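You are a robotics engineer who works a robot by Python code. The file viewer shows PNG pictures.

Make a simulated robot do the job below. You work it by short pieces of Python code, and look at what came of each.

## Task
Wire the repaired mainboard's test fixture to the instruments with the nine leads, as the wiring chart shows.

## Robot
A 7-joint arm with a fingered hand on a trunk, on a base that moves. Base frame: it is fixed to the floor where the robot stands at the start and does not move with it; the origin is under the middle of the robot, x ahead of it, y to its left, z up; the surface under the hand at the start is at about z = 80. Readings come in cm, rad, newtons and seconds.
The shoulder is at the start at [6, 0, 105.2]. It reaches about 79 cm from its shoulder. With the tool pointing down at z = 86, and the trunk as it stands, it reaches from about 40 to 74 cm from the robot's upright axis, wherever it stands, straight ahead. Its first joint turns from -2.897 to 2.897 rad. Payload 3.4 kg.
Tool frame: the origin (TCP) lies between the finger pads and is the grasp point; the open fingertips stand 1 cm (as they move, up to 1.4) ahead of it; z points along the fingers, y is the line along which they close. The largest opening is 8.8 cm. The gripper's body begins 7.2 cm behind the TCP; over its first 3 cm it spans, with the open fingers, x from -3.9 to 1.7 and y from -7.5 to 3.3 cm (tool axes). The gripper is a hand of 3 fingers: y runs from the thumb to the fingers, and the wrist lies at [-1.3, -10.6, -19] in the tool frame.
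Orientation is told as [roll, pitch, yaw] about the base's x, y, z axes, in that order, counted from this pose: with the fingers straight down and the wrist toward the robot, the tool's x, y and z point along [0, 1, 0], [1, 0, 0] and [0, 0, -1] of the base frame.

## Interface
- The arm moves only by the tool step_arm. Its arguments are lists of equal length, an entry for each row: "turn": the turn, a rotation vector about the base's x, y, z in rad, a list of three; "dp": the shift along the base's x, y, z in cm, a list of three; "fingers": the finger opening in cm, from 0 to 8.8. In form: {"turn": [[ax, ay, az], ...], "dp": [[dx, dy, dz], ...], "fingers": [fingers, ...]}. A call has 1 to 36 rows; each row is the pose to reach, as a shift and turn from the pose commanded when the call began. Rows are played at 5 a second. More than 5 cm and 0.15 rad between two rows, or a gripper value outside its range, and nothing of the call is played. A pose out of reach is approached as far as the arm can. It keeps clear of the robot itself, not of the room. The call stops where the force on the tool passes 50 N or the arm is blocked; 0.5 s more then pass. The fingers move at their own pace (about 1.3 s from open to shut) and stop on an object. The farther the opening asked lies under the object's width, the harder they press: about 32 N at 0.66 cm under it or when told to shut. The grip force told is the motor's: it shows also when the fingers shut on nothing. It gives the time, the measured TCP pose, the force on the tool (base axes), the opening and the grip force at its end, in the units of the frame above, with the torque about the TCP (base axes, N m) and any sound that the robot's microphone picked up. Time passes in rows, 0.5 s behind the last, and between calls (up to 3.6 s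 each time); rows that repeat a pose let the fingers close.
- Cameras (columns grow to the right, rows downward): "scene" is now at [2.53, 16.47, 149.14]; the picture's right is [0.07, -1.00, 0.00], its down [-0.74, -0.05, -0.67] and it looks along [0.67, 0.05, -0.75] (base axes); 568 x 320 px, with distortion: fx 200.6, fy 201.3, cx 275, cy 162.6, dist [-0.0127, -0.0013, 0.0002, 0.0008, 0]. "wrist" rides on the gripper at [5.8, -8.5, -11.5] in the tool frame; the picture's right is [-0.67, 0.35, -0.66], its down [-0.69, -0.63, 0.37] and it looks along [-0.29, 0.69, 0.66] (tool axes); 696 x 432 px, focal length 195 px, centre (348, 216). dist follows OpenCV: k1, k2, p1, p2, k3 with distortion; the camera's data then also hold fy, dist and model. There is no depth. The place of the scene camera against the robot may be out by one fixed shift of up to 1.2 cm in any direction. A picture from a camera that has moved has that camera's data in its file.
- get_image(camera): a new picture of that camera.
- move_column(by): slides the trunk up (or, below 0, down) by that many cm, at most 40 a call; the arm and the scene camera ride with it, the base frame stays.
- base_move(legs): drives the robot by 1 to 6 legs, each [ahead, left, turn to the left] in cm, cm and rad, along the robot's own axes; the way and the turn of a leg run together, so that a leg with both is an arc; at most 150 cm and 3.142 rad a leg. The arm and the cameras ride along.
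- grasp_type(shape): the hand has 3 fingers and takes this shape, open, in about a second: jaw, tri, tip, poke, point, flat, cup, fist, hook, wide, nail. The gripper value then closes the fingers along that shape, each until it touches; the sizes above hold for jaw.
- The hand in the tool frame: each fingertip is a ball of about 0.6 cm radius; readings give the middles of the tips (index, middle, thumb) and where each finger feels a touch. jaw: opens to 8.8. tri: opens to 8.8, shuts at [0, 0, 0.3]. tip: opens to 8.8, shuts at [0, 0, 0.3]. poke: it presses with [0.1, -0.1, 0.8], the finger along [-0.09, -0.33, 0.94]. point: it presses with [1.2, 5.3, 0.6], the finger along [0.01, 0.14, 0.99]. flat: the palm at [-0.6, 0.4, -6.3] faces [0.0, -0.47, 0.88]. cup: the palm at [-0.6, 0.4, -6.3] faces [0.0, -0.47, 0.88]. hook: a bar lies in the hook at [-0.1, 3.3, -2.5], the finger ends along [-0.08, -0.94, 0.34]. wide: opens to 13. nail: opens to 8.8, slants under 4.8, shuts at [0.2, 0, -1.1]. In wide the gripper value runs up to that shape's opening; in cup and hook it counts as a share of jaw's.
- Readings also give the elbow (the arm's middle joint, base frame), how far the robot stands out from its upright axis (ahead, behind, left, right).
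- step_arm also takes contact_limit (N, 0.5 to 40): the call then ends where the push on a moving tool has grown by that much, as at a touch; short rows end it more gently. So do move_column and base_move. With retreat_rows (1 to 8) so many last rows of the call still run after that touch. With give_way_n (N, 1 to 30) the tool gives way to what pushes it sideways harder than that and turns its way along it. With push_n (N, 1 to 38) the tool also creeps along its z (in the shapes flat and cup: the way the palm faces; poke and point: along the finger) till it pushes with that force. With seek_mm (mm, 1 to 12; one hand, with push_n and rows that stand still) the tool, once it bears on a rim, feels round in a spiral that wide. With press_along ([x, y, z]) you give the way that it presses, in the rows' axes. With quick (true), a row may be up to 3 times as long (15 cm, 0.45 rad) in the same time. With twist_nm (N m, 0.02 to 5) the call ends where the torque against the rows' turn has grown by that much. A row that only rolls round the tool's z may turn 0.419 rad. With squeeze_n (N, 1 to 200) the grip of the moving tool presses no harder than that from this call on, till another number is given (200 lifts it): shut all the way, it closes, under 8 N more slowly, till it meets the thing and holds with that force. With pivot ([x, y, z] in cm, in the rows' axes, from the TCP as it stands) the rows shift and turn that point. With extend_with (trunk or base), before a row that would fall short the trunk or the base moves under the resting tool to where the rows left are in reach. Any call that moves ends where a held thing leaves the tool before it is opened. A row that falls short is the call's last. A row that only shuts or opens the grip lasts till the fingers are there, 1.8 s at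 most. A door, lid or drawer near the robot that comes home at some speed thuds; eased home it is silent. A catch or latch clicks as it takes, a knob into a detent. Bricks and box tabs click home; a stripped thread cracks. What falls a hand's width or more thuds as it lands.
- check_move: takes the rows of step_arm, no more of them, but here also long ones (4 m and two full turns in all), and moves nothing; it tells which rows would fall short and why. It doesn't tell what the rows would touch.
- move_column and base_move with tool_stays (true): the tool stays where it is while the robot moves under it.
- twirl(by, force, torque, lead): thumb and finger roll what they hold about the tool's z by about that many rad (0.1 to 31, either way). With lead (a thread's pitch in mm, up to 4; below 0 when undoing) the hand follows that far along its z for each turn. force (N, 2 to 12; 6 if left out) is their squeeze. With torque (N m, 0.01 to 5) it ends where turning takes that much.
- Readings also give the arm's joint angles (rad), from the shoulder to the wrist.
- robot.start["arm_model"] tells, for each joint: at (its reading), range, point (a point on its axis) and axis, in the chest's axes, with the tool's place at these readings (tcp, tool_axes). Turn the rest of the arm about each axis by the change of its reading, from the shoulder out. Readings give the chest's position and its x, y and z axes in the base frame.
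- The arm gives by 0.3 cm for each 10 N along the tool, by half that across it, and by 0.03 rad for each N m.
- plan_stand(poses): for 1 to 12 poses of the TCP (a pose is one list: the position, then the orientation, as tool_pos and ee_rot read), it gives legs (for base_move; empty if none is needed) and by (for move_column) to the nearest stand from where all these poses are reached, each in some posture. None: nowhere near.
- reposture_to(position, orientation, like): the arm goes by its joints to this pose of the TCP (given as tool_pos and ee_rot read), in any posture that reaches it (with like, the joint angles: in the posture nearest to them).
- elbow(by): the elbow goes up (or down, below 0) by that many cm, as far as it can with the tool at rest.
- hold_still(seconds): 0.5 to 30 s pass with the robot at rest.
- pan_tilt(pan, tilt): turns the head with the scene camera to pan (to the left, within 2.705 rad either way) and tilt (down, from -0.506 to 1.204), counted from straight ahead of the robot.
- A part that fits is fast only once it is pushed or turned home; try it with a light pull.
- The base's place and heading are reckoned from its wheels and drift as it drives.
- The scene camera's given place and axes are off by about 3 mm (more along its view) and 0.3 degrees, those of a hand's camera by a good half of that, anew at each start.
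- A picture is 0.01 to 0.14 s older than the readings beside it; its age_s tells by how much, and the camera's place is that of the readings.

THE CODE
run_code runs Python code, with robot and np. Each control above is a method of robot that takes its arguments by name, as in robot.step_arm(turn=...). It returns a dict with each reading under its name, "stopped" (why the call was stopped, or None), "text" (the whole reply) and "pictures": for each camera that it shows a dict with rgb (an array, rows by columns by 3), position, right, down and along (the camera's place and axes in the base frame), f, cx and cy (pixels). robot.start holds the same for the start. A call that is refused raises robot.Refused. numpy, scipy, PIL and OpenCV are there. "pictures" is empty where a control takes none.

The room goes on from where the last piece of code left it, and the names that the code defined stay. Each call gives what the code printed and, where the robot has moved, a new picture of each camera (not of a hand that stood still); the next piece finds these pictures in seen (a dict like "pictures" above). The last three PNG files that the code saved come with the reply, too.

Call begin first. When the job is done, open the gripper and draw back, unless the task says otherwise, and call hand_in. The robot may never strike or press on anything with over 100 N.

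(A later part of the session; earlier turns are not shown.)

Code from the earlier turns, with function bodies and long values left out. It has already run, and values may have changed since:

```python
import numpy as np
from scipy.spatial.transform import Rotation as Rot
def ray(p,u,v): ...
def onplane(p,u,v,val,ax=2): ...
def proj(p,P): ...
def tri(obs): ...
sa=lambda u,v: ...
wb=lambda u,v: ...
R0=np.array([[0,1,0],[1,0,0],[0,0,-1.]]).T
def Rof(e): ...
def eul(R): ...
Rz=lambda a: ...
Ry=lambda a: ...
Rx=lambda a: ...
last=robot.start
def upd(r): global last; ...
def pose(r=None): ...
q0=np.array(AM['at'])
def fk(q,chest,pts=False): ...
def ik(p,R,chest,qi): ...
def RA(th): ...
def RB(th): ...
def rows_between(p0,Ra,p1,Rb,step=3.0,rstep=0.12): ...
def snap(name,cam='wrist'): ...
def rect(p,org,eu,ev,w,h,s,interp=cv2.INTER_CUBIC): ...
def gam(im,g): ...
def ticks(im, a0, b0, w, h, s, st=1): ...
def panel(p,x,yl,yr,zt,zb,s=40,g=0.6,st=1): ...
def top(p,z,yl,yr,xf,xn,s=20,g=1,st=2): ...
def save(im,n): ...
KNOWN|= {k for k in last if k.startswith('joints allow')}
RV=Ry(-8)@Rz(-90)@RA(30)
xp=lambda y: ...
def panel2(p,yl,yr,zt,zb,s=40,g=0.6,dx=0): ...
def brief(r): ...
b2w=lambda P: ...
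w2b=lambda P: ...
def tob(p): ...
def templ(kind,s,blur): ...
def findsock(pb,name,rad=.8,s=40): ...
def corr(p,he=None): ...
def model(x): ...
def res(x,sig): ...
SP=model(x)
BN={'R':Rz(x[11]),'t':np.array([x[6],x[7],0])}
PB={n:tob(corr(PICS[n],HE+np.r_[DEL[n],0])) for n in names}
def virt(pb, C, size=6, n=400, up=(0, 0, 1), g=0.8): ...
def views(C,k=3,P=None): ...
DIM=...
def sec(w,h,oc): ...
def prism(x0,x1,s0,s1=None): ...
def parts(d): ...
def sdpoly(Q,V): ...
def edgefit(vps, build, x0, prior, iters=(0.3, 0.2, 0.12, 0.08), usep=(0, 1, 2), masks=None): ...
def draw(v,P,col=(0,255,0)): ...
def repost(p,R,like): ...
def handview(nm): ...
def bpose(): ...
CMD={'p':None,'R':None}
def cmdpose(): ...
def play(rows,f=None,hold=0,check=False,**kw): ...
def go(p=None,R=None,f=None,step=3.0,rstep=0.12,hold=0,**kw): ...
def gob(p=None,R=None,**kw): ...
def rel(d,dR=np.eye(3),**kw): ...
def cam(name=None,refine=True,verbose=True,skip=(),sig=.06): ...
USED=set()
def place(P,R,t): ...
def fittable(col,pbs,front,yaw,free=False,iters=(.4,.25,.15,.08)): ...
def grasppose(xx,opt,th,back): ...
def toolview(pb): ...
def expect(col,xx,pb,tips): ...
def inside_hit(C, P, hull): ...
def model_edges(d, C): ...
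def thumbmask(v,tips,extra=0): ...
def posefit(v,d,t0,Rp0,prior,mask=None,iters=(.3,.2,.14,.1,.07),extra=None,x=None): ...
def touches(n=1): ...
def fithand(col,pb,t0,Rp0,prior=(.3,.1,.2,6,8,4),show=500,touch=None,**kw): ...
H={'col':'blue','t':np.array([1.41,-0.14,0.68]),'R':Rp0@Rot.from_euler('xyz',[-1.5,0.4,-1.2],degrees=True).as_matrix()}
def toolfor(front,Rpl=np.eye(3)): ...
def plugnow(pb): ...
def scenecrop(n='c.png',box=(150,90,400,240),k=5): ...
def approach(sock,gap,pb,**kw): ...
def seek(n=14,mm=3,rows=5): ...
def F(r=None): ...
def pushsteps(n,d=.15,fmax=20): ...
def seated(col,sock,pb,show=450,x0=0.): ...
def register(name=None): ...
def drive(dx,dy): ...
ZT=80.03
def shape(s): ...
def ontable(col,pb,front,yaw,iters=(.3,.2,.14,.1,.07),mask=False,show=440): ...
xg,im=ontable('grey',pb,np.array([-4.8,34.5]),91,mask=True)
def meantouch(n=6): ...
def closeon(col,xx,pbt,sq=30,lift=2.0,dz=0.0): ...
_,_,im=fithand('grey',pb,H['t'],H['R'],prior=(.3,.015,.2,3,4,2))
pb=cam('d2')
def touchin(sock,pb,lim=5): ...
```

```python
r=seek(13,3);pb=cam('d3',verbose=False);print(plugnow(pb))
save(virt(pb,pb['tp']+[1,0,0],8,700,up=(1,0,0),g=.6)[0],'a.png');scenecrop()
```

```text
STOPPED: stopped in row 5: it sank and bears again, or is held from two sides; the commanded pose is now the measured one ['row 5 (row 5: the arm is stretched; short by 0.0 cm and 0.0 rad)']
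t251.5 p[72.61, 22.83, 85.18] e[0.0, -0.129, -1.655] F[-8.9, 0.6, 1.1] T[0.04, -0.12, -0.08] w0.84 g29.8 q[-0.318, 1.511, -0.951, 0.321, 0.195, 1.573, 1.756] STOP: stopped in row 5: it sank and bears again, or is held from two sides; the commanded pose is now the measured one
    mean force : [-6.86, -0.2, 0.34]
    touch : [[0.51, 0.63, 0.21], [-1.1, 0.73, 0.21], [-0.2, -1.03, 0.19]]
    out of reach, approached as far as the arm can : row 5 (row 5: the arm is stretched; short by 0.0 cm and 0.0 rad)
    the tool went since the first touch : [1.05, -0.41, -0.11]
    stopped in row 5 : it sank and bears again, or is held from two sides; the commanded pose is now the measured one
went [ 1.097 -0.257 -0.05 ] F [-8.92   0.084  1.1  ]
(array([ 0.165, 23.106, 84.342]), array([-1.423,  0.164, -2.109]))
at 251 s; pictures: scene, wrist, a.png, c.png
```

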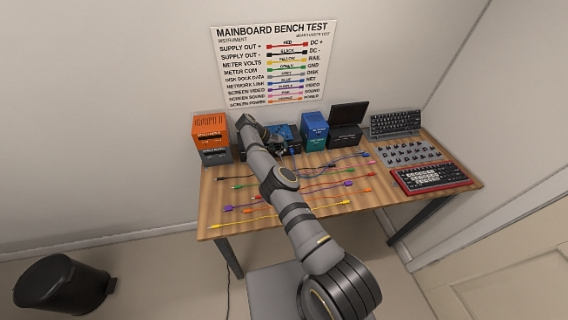

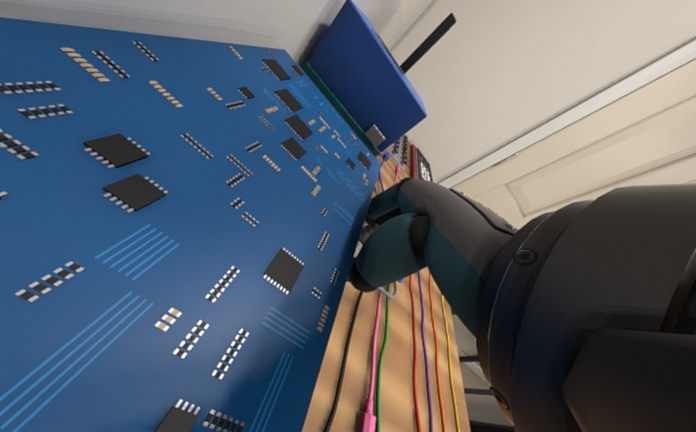

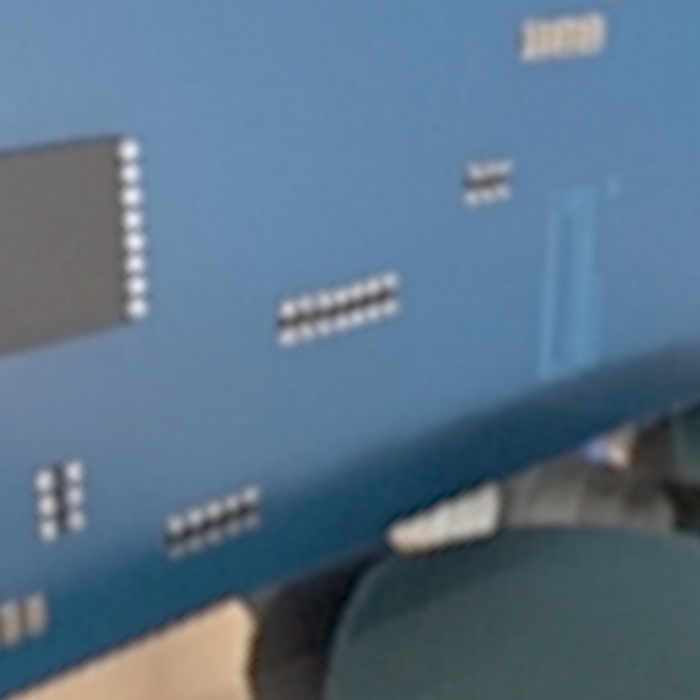

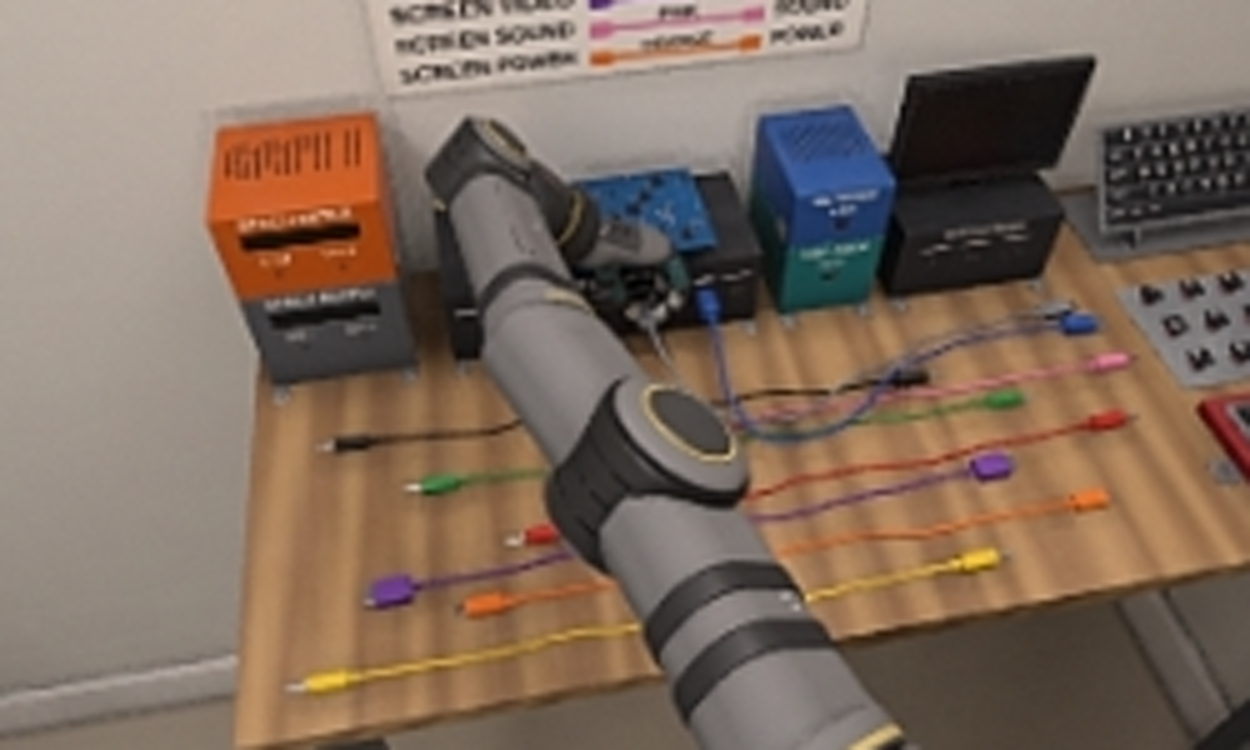

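```python
r=rel([-.3,0,0],step=.2,hold=2);print(F(),r['touch'],r['ft_torque'])
def lateral(a=.2):
    o=[]
    for d in([0,a,0],[0,-2*a,0],[0,a,a],[0,0,-2*a],[0,0,a]):
        r=rel(d,step=.2,hold=2);o.append(F())
    print('Y+,Y-,Z+,Z-,0:',*o);return np.array(o)
o=lateral()
```

```text
[-1.1  0.3  0.6] [[0.61, 0.56, 0.21], [-1.14, 0.69, 0.2], [-0.11, -1.03, 0.24]] [0.06, -0.1, 0.03]
Y+,Y-,Z+,Z-,0: [ 0.  -0.8  0.7] [-0.6  4.5  0.9] [ 0.6  2.1 -2.2] [1.5 1.5 1.6] [0.8 2.3 0.6]
at 257 s; pictures: scene, wrist
```

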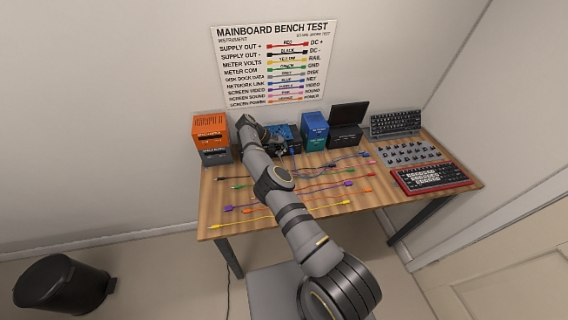

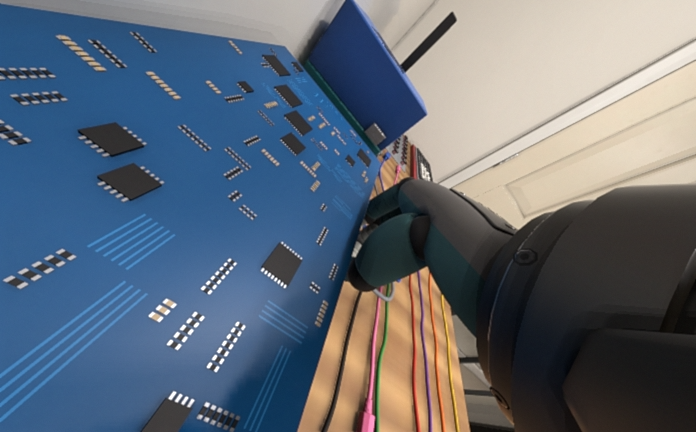

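```python
r=rel([0,.17,-.0],Rz(1.5)@Ry(-3),step=.2,rstep=.02,hold=2);print(F(),r['ft_torque'])
def pushsteps(n,d=.15,fmax=20,pic=True):
    for i in range(n):
        r=rel([d,0,0],hold=2);pb=cam(refine=False) if pic else None
        print(i,'front',plugnow(pb)[0].round(2) if pic else '','F',F(),'T',r['ft_torque'],'w',r['gripper_width'],'touch',r.get('touch'),{k:r[k] for k in r if k not in KNOWN and k not in('touch','mean force')})
        if -F()[0]>fmax or r['stopped'] or 'heard' in r:break
    return pb
pb=pushsteps(7,.15,14)
```

```text
[ 2.6 -1.  -1.2] [0.06, -0.01, 0.02]
0 front [-0.1  23.16 84.34] F [-0.6 -1.9 -2.1] T [0.06, 0.02, -0.04] w 0.81 touch [[0.48, 0.58, 0.16], [-1.11, 0.62, 0.17], [-0.04, -1.01, 0.18]] {}
1 front [-0.06 23.19 84.36] F [-3.9 -2.5 -1.4] T [0.01, 0.0, -0.05] w 0.81 touch [[0.54, 0.59, 0.22], [-1.14, 0.59, 0.2], [0.0, -0.97, 0.23]] {}
2 front [ 0.03 23.24 84.52] F [-7.3 -2.4 -0.4] T [0.06, 0.02, -0.04] w 0.81 touch [[0.48, 0.65, 0.23], [-1.32, 0.54, 0.15], [-0.16, -1.0, 0.29]] {}
3 front [ 0.15 23.29 84.55] F [-9.7 -2.9 -0.1] T [0.06, 0.01, -0.05] w 0.82 touch [[0.47, 0.62, 0.27], [-1.25, 0.61, 0.13], [-0.19, -1.01, 0.27]] {}
4 front [ 0.26 23.2  84.48] F [-14.8  -1.9  -0.2] T [0.04, -0.02, -0.16] w 0.9 touch [[0.4, 0.56, 0.21], [-0.75, 0.68, 0.24], [-0.26, -1.02, 0.15]] {}
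at 263 s; pictures: scene, wrist
```

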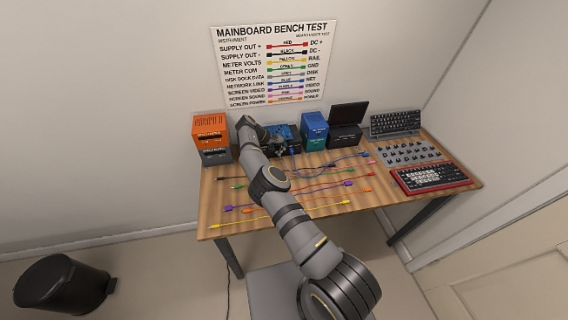

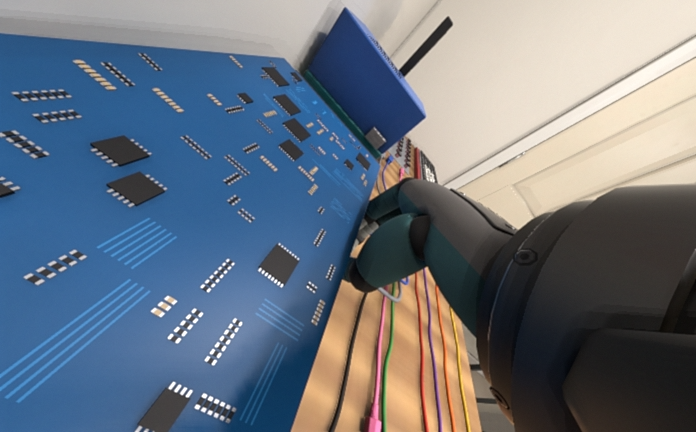

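```python
r=rel([-.55,0,0],step=.2,hold=2);print(F())
r=go(f=2.0,hold=5);brief(r)
brief(rel([-1.0,0,3.5],step=1))
brief(rel([-4,0,2],step=2))
USED.add('DISK')
brief(gob([-6,18,89],RV,hold=1));pb=cam('d4');i0=seated('grey','DISK',pb)
brief(gob([-4.5,23,91],Rz(-60)@RA(0),hold=1));pb=cam('d5');i1=seated('grey','DISK',pb)
save(np.hstack([i0,i1]),'a.png')
```

```text
[-3.3 -1.6 -0.2]
t265.6 p[72.64, 22.81, 85.1] e[0.045, -0.132, -1.631] F[0.2, 0.0, -0.2] T[-0.01, 0.04, -0.03] w1.85 g0.0 q[-0.478, 1.403, -0.96, 0.667, 0.18, 1.368, 1.747] 
    mean force : [-0.8, -0.53, 0.07]
t267.0 p[71.66, 22.96, 88.59] e[0.045, -0.132, -1.631] F[0.5, 0.4, 1.0] T[0.01, 0.01, 0.05] w1.85 g0.1 q[-0.552, 1.292, -0.979, 0.813, 0.157, 1.351, 1.702] 
t268.3 p[67.59, 23.23, 90.66] e[0.048, -0.131, -1.631] F[0.0, 0.3, -0.2] T[0.02, -0.01, -0.02] w1.85 g0.0 q[-0.742, 1.131, -1.023, 1.175, 0.117, 1.229, 1.682] 
t271.6 p[67.68, 17.81, 89.03] e[-0.528, -0.141, -0.06] F[0.0, 0.4, -0.1] T[0.04, 0.02, -0.01] w1.85 g0.1 q[-0.831, 0.833, -0.977, 1.878, -0.52, 0.009, 0.723] 
cam fix [0.024 0.058 0.082] ['GND', 'DC-', 'VIDEO', 'SOUND', 'POWER'] rms 0.06
grey DISK gap 0.48 off [0.04 0.02] turn [-2.9  2.   0.9] err 0.101
t273.6 p[69.58, 22.68, 90.89] e[-0.006, 0.002, 0.469] F[0.1, -0.2, 0.2] T[0.03, 0.01, 0.0] w1.85 g0.1 q[0.829, 0.834, 0.911, 1.538, -0.421, 0.511, -0.445] 
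cam fix [ 0.059  0.023 -0.009] ['RAIL', 'DC+', 'GND', 'DC-', 'DATA'] rms 0.04
grey DISK gap 0.01 off [0.05 0.02] turn [6.9 3.3 1.6] err 0.099
at 274 s; pictures: scene, wrist, a.png
```

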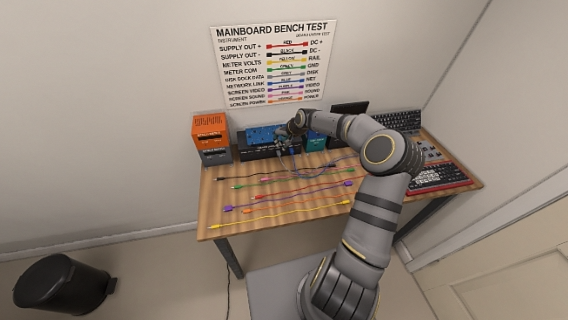

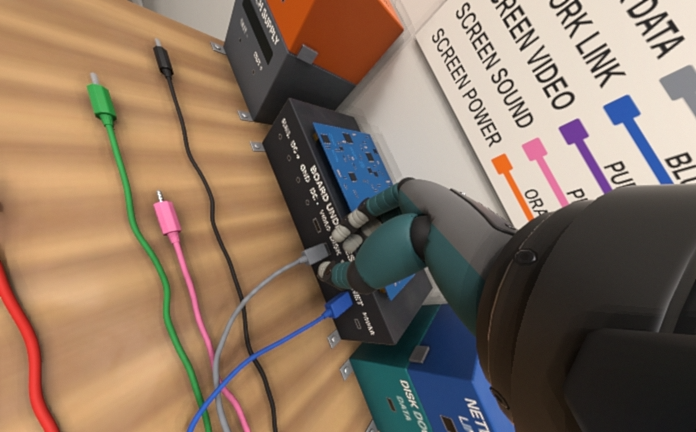

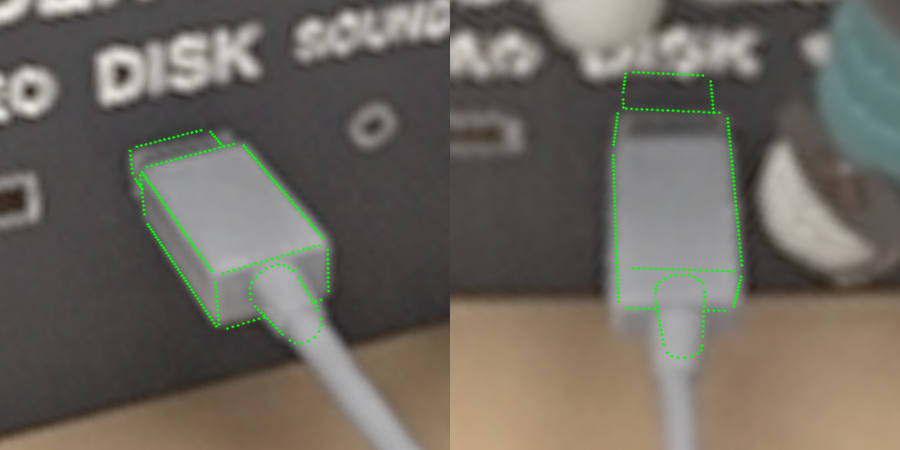

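```python
TIPC=np.array([0.03,-0.08,0.25])
def homeprep(col,sock,gap,th=25,opt='A',op=1.6,roll=0):
    R=Rx(roll)@(RA(th) if opt=='A' else RB(th));tgt=SP[sock]+[-gap-DIM[col]['L']-.62,0,0]-R@TIPC
    brief(gob(tgt+[-1.5,0,5],R))
    if last['shape']!='tip':shape('tip')
    go(f=op,hold=5)
    gob(tgt+[-.3,0,2],R,step=1,hold=1);pb=cam('hp');r=rel(tgt-pb['tp'],step=.3,contact_limit=3,hold=1);brief(r)
    pb=cam('hp');print('tips at',pb['tp']+pb['tR']@TIPC,'want',tgt+R@TIPC);return pb
pb=homeprep('grey','DISK',.48)
save(virt(pb,SP['DISK']+[-2,0,0],8,700,g=.6)[0],'a.png')
```

```text
t276.1 p[68.6, 23.16, 89.64] e[-0.439, 0.002, 1.517] F[0.0, 1.2, 0.1] T[0.03, -0.01, 0.02] w1.85 g0.1 q[1.047, 1.243, 1.318, 1.47, -0.592, 0.826, -1.632] 
cam fix [0.106 0.161 0.047] ['SOUND', 'POWER'] rms 0.1
t283.2 p[69.94, 23.01, 84.64] e[-0.438, 0.0, 1.515] F[0.1, 0.2, 0.2] T[-0.02, 0.0, -0.02] w1.49 g0.1 q[0.981, 1.347, 1.246, 1.389, -0.62, 0.78, -1.696] 
cam fix [ 0.046  0.11  -0.144] ['SOUND', 'POWER'] rms 0.03
tips at [-3.838 23.338 84.456] want [-3.85  23.4   84.551]
at 283 s; pictures: scene, wrist, a.png
```

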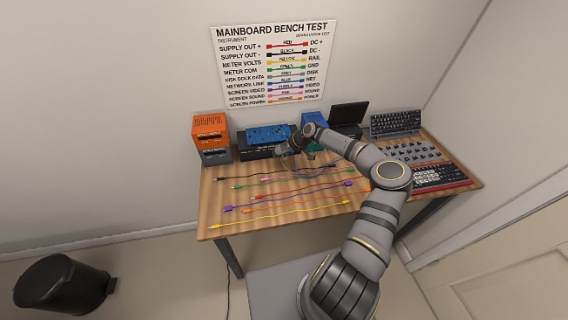

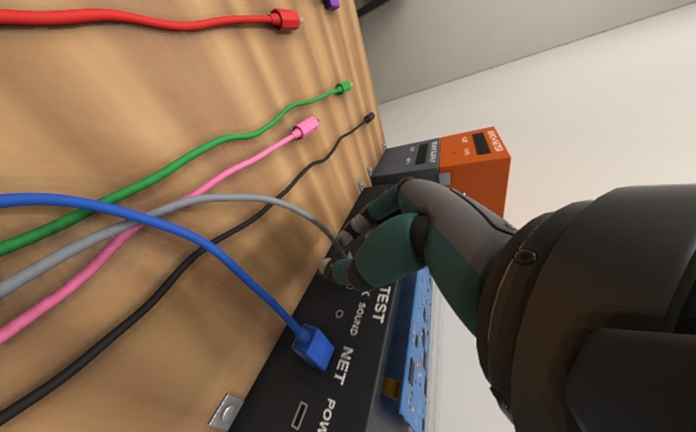

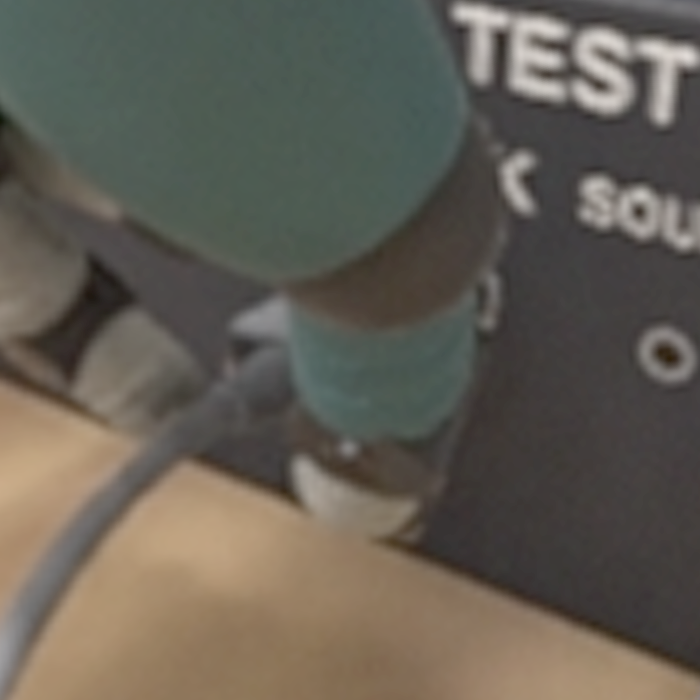

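```python
def homepush(n=10,d=.15,fmax=22,sq=15):
    if sq:r=rel([0,0,0],f=0,hold=6,squeeze_n=sq);brief(r);print(F())
    for i in range(n):
        r=rel([d,0,0],hold=2);pb=cam(verbose=False)
        print(i,'tips',(pb['tp']+pb['tR']@TIPC).round(2),'F',F(),'w',r['gripper_width'],'touch',r.get('touch'),{k:r[k] for k in r if k not in KNOWN and k not in('touch','mean force')})
        if -F()[0]>fmax or r['stopped']:break
    return pb
rel([0,0.04,0.06]);pb=homepush(12,.15,20)
save(virt(pb,SP['DISK']+[-2,0,0],8,700,g=.6)[0],'a.png')
```

```text
t286.1 p[69.84, 23.2, 84.75] e[-0.438, -0.001, 1.515] F[-1.3, -0.5, 0.9] T[0.01, 0.01, 0.01] w0.01 g15.2 q[0.983, 1.342, 1.246, 1.396, -0.62, 0.775, -1.691] 
    mean force : [-0.88, -0.13, 0.09]
    touch : [[0.1, 0.26, -0.07], None, [0.03, -0.26, -0.03]]
[-0.9 -0.2  0.1]
0 tips [-3.93 23.42 84.54] F [-4.6 -0.7  0.2] w 0.01 touch [[0.17, 0.22, -0.18], None, [0.0, -0.28, 0.04]] {}
1 tips [-3.84 23.43 84.62] F [-6.4 -0.4  0.1] w 0.01 touch [[0.13, 0.24, -0.11], None, [0.0, -0.29, -0.07]] {}
2 tips [-3.76 23.49 84.66] F [-8.7 -0.8  0.4] w 0.01 touch [[0.02, 0.11, -0.09], None, [-0.05, -0.39, -0.06]] {}
3 tips [-3.67 23.52 84.68] F [-10.6  -0.2   0.3] w 0.01 touch [[0.06, 0.1, -0.12], None, [-0.04, -0.42, -0.13]] {}
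4 tips [-3.44 23.47 84.7 ] F [-9.  -0.5  0.2] w 0.01 touch [[0.07, 0.01, -0.14], None, [-0.05, -0.37, -0.07]] {'heard': 'snap'}
5 tips [-3.33 23.54 84.7 ] F [-8.9 -0.5  0.7] w 0.01 touch [[0.14, 0.09, -0.04], None, [-0.05, -0.39, -0.06]] {}
6 tips [-3.26 23.52 84.71] F [-10.5   0.1  -0. ] w 0.01 touch [[0.14, 0.13, -0.16], None, [-0.03, -0.49, -0.08]] {}
7 tips [-3.12 23.53 84.65] F [-11.9   0.3  -0.1] w 0.01 touch [[0.12, 0.12, -0.27], None, [0.16, -0.41, -0.28]] {}
8 tips [-3.06 23.5  84.62] F [-13.    0.5   0.1] w 0.01 touch [[0.11, 0.18, -0.37], None, [0.17, -0.32, -0.38]] {}
9 tips [-2.95 23.56 84.61] F [-14.3  -0.   -0.1] w 0.01 touch [[0.1, 0.05, -0.38], None, [0.24, -0.4, -0.49]] {}
10 tips [-2.81 23.55 84.56] F [-16.1  -0.    0.5] w 0.01 touch [[0.09, 0.02, -0.35], None, [0.12, -0.3, -0.48]] {}
11 tips [-2.69 23.53 84.61] F [-17.5   0.6  -0. ] w 0.01 touch [[0.18, 0.03, -0.25], None, [0.39, -0.34, -0.44]] {}
at 296 s; pictures: scene, wrist, a.png
```

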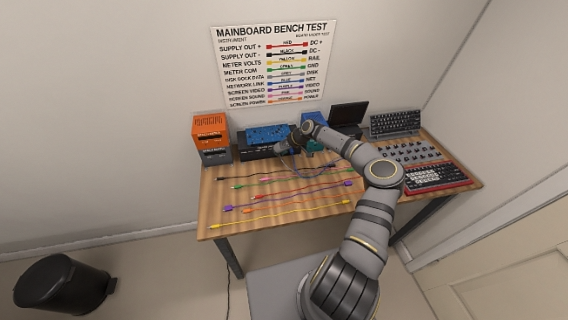

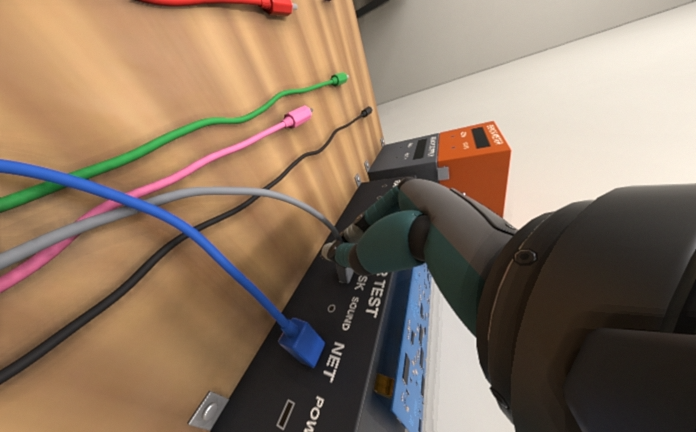

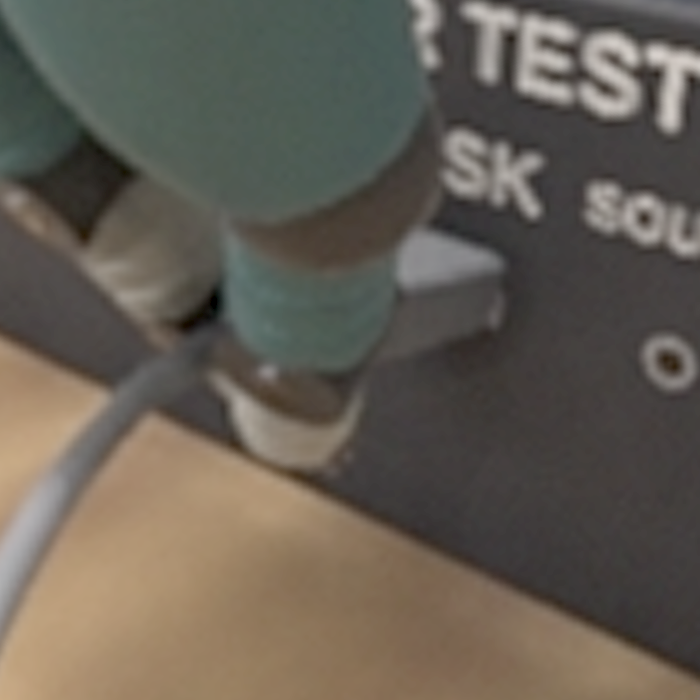

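```python
def homepush(n=12,d=.15,fmax=20,sq=15):
    if sq:r=rel([0,0,0],f=0,hold=6,squeeze_n=sq);print('pinched',r['gripper_width'],r.get('touch'),F())
    tot=0;snap_=False
    for i in range(n):
        r=rel([d,0,0],hold=2);tot+=d;print(i,'F',F(),r.get('heard',''),end='; ')
        if snap_:break
        if 'heard' in r:snap_=True
        if -F()[0]>fmax or r['stopped']:break
    print();back=min(tot,max(0,-F()[0])*.06);rel([-back,0,0],step=.3);print('relaxed',F());return snap_
def letgo(op=1.6,up=3.5):
    r=go(f=op,hold=4);brief(rel([-1.0,0,up],step=1,contact_limit=8));rel([-3,0,2],step=2)
rel([-1.0,0,0],step=.3);print(F());letgo()
brief(gob([-6,18,89],RV,hold=1));pb=cam('d4');i0=seated('grey','DISK',pb)
brief(gob([-14,14,99],R0));shape('jaw');go(f=2.2,hold=3)
drive(0,-20)
repost(b2w([-12,-14,99]),BN['R']@R0,q0);CMD['p']=None
brief(gob([-7,-17,89],Rz(-90)@RA(15),hold=1));pb=register('r3')
brief(gob([-6,-19.5,87.5],Rz(-90)@RA(5),hold=1));pb=cam('gr1')
save(i0,'a.png');save(top(pb,80.6,0,-24,2,-16,50,st=1),'b.png');scenecrop(box=(130,100,380,250))
```

```text
[ 1.7 -0.9  0. ]
t302.3 p[69.71, 23.04, 88.22] e[-0.438, 0.002, 1.514] F[1.0, 0.6, 0.2] T[0.04, 0.01, 0.02] w1.85 g0.1 q[1.007, 1.295, 1.302, 1.41, -0.621, 0.827, -1.646] 
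t307.3 p[67.54, 17.92, 88.82] e[-0.527, -0.144, -0.057] F[-0.3, -0.6, 0.0] T[0.03, -0.01, -0.01] w1.85 g0.1 q[-0.833, 0.829, -0.969, 1.89, 0.969, -0.012, -0.764] 
cam fix [ 0.126  0.058 -0.075] ['GND', 'DC-', 'VIDEO', 'SOUND', 'POWER'] rms 0.05
grey DISK gap 0.07 off [0.02 0.03] turn [-2.8  2.6  0.7] err 0.085
t308.9 p[59.31, 14.38, 98.69] e[-0.002, -0.004, -0.056] F[-0.5, 0.0, -0.3] T[0.01, -0.01, -0.01] w1.85 g0.1 q[-0.574, 0.206, -1.0, 1.991, 0.773, 0.524, -0.894] 
base [9.7, 5.9, -0.013] None [54.3, 27.9, 26.6, 26.8]
t316.0 p[59.69, -13.65, 98.95] e[-0.005, 0.002, -0.052] F[-0.8, 0.1, -0.2] T[0.01, -0.03, -0.01] w2.26 g0.0 q[0.459, 0.253, -0.08, 1.806, 0.581, 0.574, -0.901] 
t317.3 p[64.68, -16.99, 88.93] e[-0.256, -0.002, -0.061] F[-0.7, -0.3, -0.4] T[0.0, -0.01, 0.0] w2.26 g0.1 q[0.354, 0.571, -0.106, 1.716, 0.496, 0.188, -0.911] 
cam fix [ 0.154  0.291 -0.021] ['sSOUND', 'sPOWER', 'sVIDEO'] rms 0.01
rot [ 0.049  0.002 -0.065]
BN [72.394 -0.663  0.   ] -3.363477530801527
t318.3 p[65.33, -19.94, 87.44] e[-0.078, -0.002, -0.061] F[0.4, 0.3, 0.1] T[0.05, -0.02, 0.02] w2.26 g0.1 q[0.616, 0.705, 0.08, 1.529, 0.581, 0.36, -1.035] 
cam fix [0.074 0.029 0.081] ['sSOUND', 'sPOWER', 'sVIDEO'] rms 0.06
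at 318 s; pictures: scene, wrist, a.png, b.png, c.png
```

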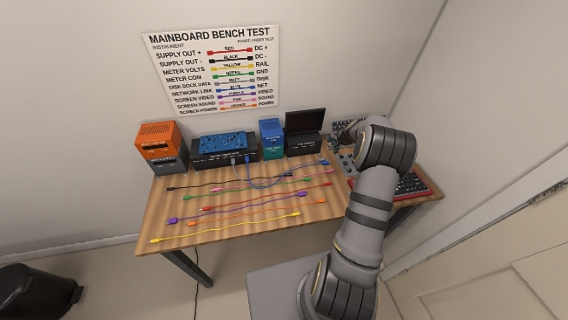

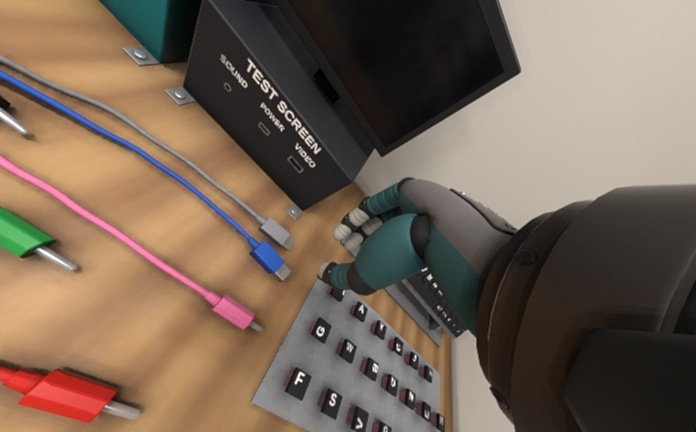

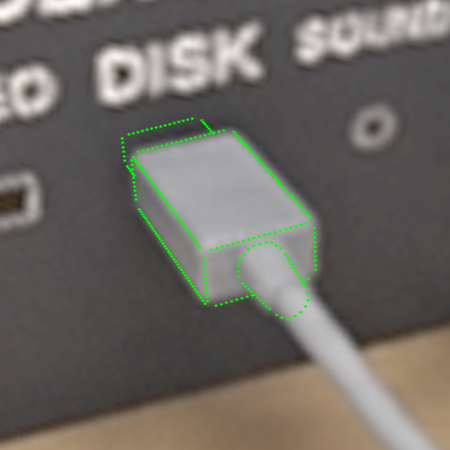

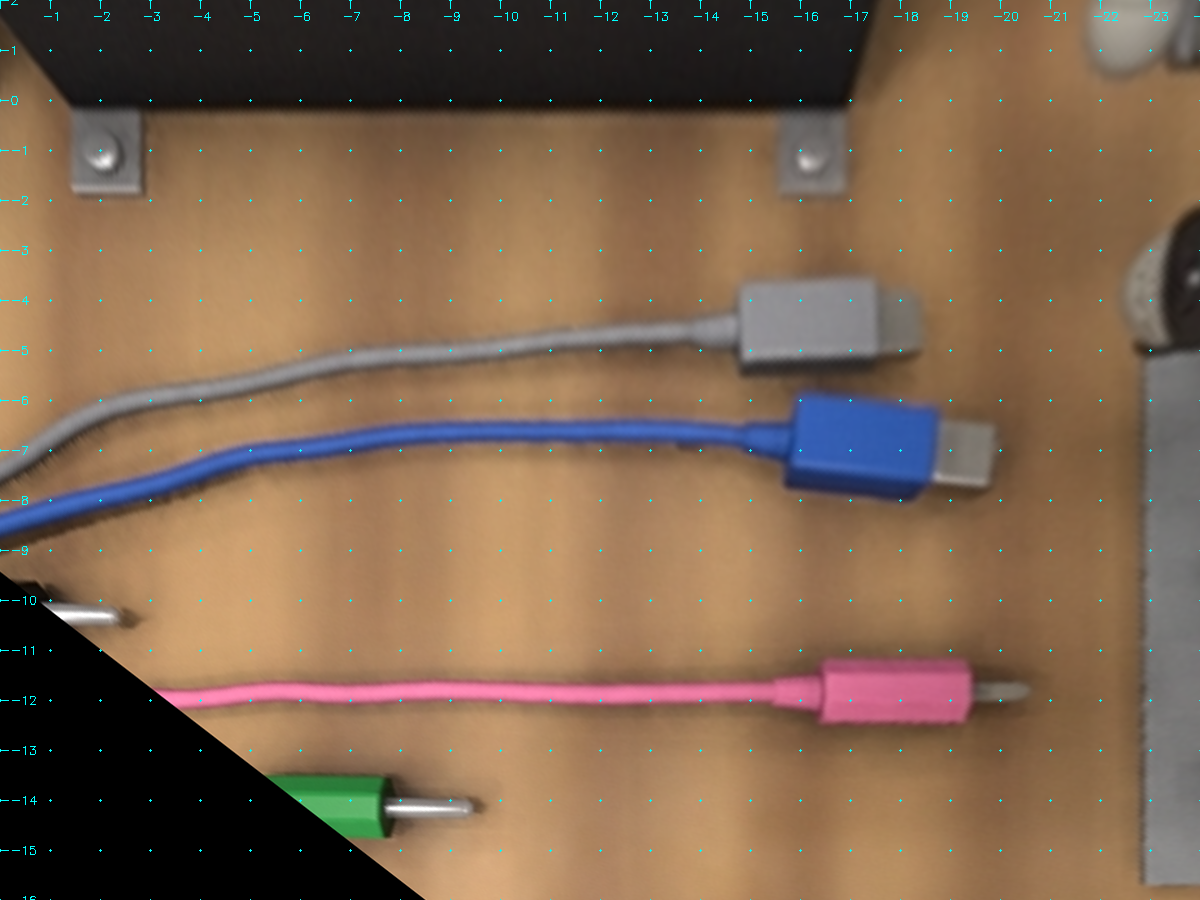

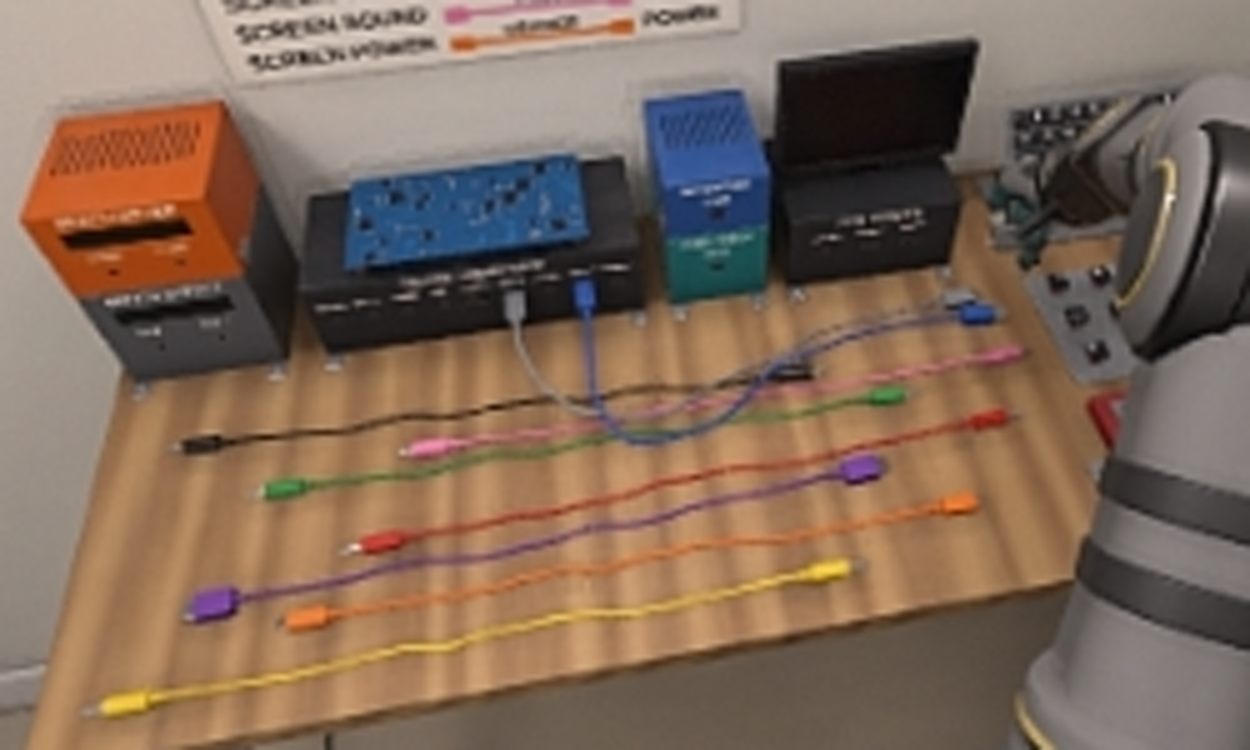

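```python
for c in DIM:DIM[c]['L']=2.78
xg,i0=ontable('grey',pb,np.array([-4.4,-17.45]),-89);xb,i1=ontable('blue',pb,np.array([-7.1,-18.55]),-96);save(np.hstack([i0,i1]),'b.png')
brief(gob([-7,-17,90],RA(10)))
shape('tip');r=go(f=3.6,hold=5);print(r['fingertips'])
brief(gob([-5.7,-16.9,83.2],RA(10),step=1.5,hold=1));pb=cam('t');print(pb['tp'])
r=rel(np.array([-5.68,-16.85,81.25])-pb['tp'],step=.25,contact_limit=2.5,hold=1);brief(r)
pb=cam('t');print(pb['tp']);save(virt(pb,pb['tp']+[-1,0,0],10,700)[0],'a.png')
```

```text
grey on table [ -4.46 -17.47  80.03 -87.86] err 0.057
blue on table [ -7.16 -18.53  80.03 -96.58] err 0.052
t321.7 p[64.59, -17.29, 90.04] e[-0.167, -0.007, 1.507] F[-0.3, -0.3, -0.9] T[0.02, 0.01, -0.01] w2.26 g0.1 q[0.728, 1.262, 0.424, 0.49, 0.237, 1.62, -2.133] 
[[0.04, 2.32, 0.34], [-0.73, -0.31, -3.96], [-0.01, -2.48, 0.17]]
STOPPED: None ['row 5 (row 5: the arm is stretched; short by 0.8 cm and 0.0 rad)']
t326.6 p[65.26, -17.08, 83.77] e[-0.172, 0.003, 1.507] F[0.2, -0.4, 0.6] T[0.02, 0.02, -0.03] w3.56 g0.0 q[0.675, 1.466, 0.433, 0.304, 0.199, 1.597, -2.171] 
    out of reach, approached as far as the arm can : row 5 (row 5: the arm is stretched; short by 0.8 cm and 0.0 rad)
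[ -6.071 -16.695  83.703]
STOPPED: None ['row 5 (row 5: the arm is stretched; short by 0.4 cm and 0.0 rad)']
t328.0 p[65.46, -17.15, 82.94] e[-0.172, 0.003, 1.507] F[-0.1, 0.2, 0.5] T[0.03, 0.0, 0.03] w3.56 g0.0 q[0.66, 1.513, 0.44, 0.23, 0.188, 1.62, -2.168] 
    out of reach, approached as far as the arm can : row 5 (row 5: the arm is stretched; short by 0.4 cm and 0.0 rad)
[ -5.928 -16.746  83.015]
at 328 s; pictures: scene, wrist, b.png, a.png
```

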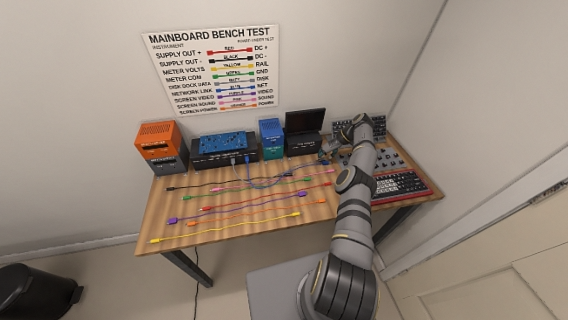

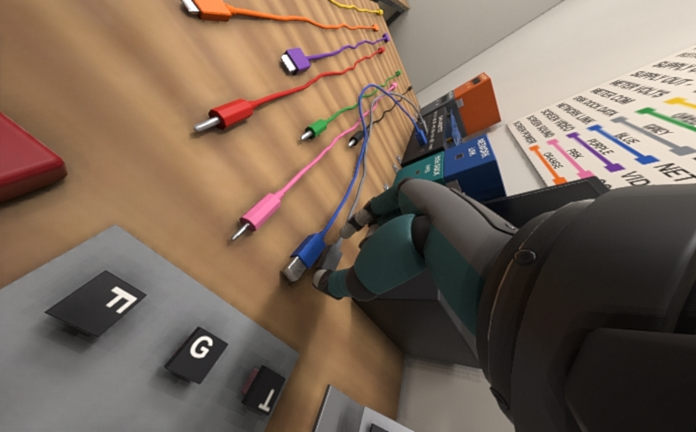

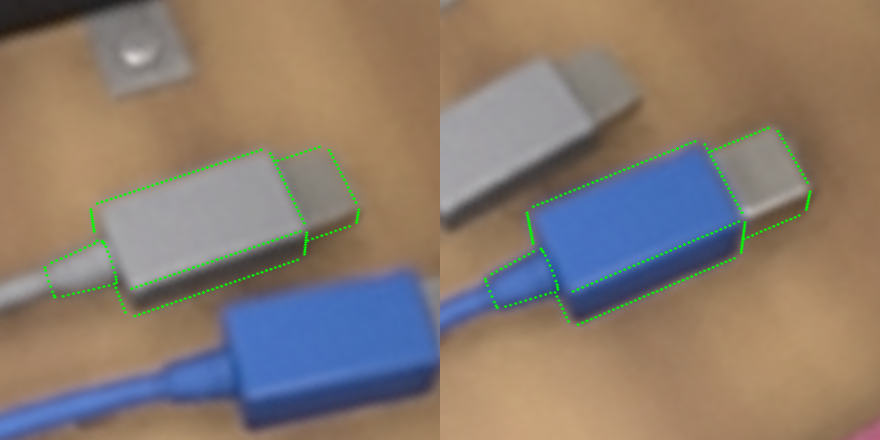

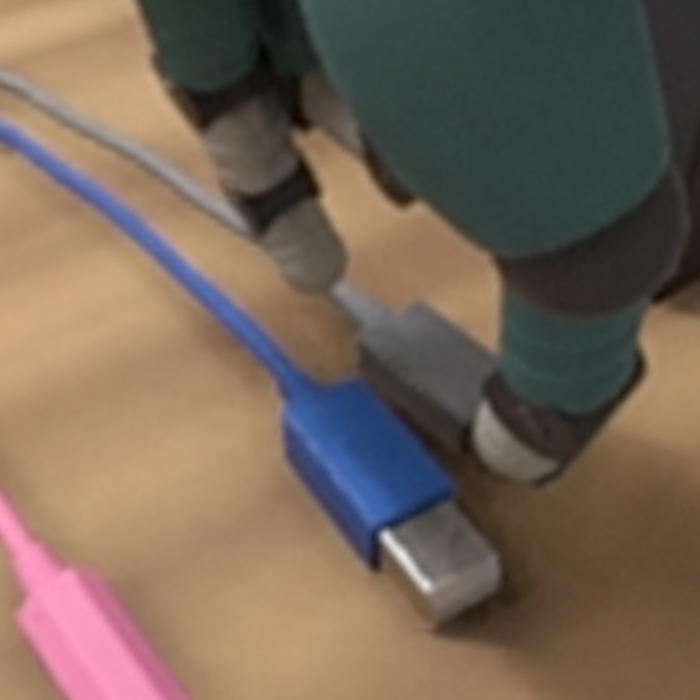

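```python
brief(gob([-14,-8,93],RA(10)))
drive(4,-11)
brief(gob([-9,-9,89],RA(20),hold=1));pb=register('r4')
brief(gob([-5.7,-16.9,86],RA(10),step=2))
brief(gob([-5.7,-16.9,83.2],RA(10),step=1.5,hold=1));pb=cam('t');print(pb['tp'])
xb,i1=ontable('blue',pb,xb,xb[3]);save(i1,'b.png')
r=rel(np.array([-5.62,-16.85,81.25])-pb['tp'],step=.25,contact_limit=2.5,hold=1);brief(r)
pb=cam('t');print(pb['tp']);save(virt(pb,pb['tp']+[-1,0,0],10,700)[0],'a.png')
```

```text
t330.1 p[57.69, -7.76, 93.13] e[-0.174, 0.003, 1.507] F[0.3, 0.9, -0.4] T[-0.01, 0.02, 0.05] w3.56 g0.1 q[0.946, 0.661, 0.56, 1.51, 0.34, 1.201, -2.187] 
base [13.63, -5.51, -0.012] None [51.6, 27.0, 27.6, 29.7]
t333.0 p[62.77, -9.01, 88.77] e[-0.344, 0.0, 1.51] F[-0.1, 0.3, 0.1] T[0.01, 0.03, -0.01] w3.56 g0.2 q[0.937, 0.6, 0.707, 1.864, 0.499, 0.763, -2.342] 
cam fix [0.155 0.107 0.097] ['sPOWER', 'sVIDEO'] rms 0.0
rot [ 0.003  0.005 -0.005]
BN [72.235 -0.761  0.   ] -3.3668104355845823
t334.5 p[65.51, -17.33, 86.0] e[-0.172, 0.0, 1.515] F[-0.4, 0.1, -0.4] T[-0.02, -0.01, -0.01] w3.56 g0.1 q[0.805, 0.89, 0.508, 1.375, 0.302, 1.089, -2.187] 
t335.4 p[65.47, -17.39, 83.27] e[-0.171, 0.002, 1.515] F[-0.2, 0.1, 0.4] T[0.01, 0.0, 0.01] w3.56 g0.1 q[0.798, 0.948, 0.497, 1.37, 0.291, 1.044, -2.211] 
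[ -5.765 -16.793  83.167]
blue on table [ -7.02 -18.58  80.03 -96.25] err 0.063
t338.3 p[65.71, -17.3, 81.29] e[-0.171, 0.002, 1.513] F[-0.4, 0.3, -0.1] T[-0.01, 0.01, -0.01] w3.55 g0.1 q[0.787, 0.998, 0.49, 1.346, 0.283, 1.023, -2.227] 
[ -5.448 -16.807  81.371]
at 338 s; pictures: scene, wrist, b.png, a.png
```

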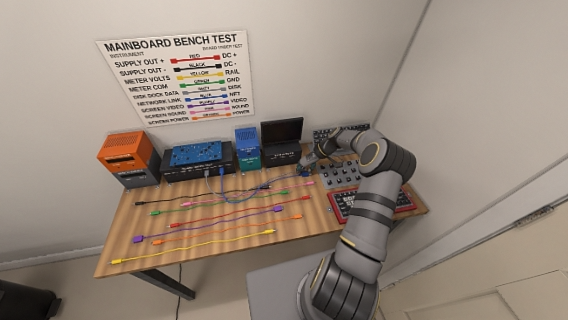

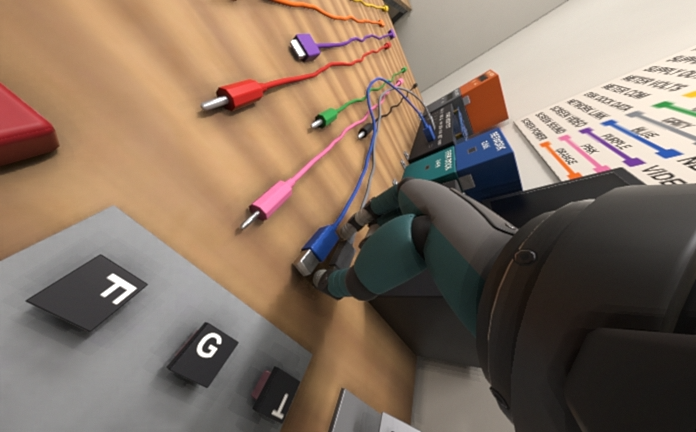

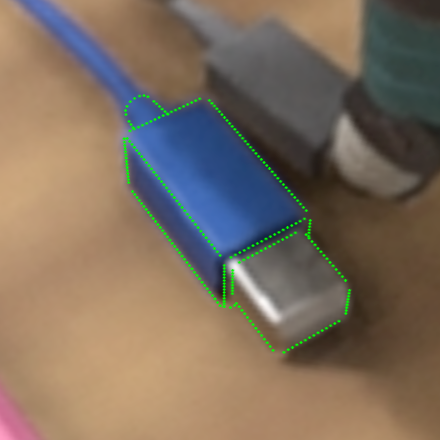

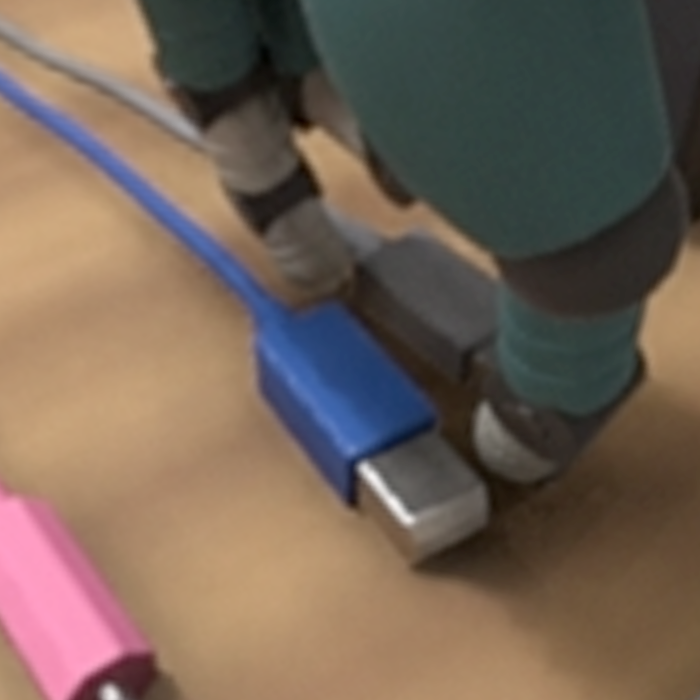

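```python
r=rel([-1.8,0,-.1],step=.25,contact_limit=4,hold=1);brief(r)
rel([.4,0,0]);rel([0,0,5],step=1.5);brief(gob([-9,-15,90],Rz(-45)@RA(5)))
shape('jaw');go(f=2.15,hold=4)
brief(gob([-6.5,-19.5,87],Rz(-90)@RA(3),hold=1));pb=cam('gr2')
xg,i0=ontable('grey',pb,xg,xg[3]);xb,i1=ontable('blue',pb,xb+[-1.2,0,0,0],xb[3]);save(np.hstack([i0,i1]),'a.png')
save(top(pb,80.6,-6,-24,2,-14,50,st=1),'b.png')
```

```text
t340.5 p[63.91, -17.29, 81.15] e[-0.172, 0.002, 1.513] F[0.1, -0.3, 0.8] T[-0.01, -0.02, -0.03] w3.55 g0.1 q[0.831, 0.953, 0.501, 1.449, 0.293, 0.983, -2.26] 
t344.5 p[62.4, -15.11, 90.04] e[-0.087, 0.001, 0.729] F[0.3, -0.3, 0.6] T[0.03, 0.0, 0.02] w3.55 g0.1 q[0.899, 0.447, 0.532, 1.93, 0.646, 0.585, -1.719] 
t349.8 p[64.68, -19.78, 87.04] e[-0.053, -0.004, -0.06] F[-0.2, 1.0, -0.1] T[-0.01, -0.02, -0.03] w1.93 g0.0 q[0.562, 0.442, 0.209, 1.993, 0.756, 0.12, -1.096] 
cam fix [-0.054 -0.002 -0.055] ['sSOUND', 'sPOWER', 'sVIDEO'] rms 0.06
grey on table [ -4.24 -17.52  80.03 -88.05] err 0.067
blue on table [ -8.31 -18.68  80.03 -99.53] err 0.094
at 350 s; pictures: scene, wrist, a.png, b.png
```

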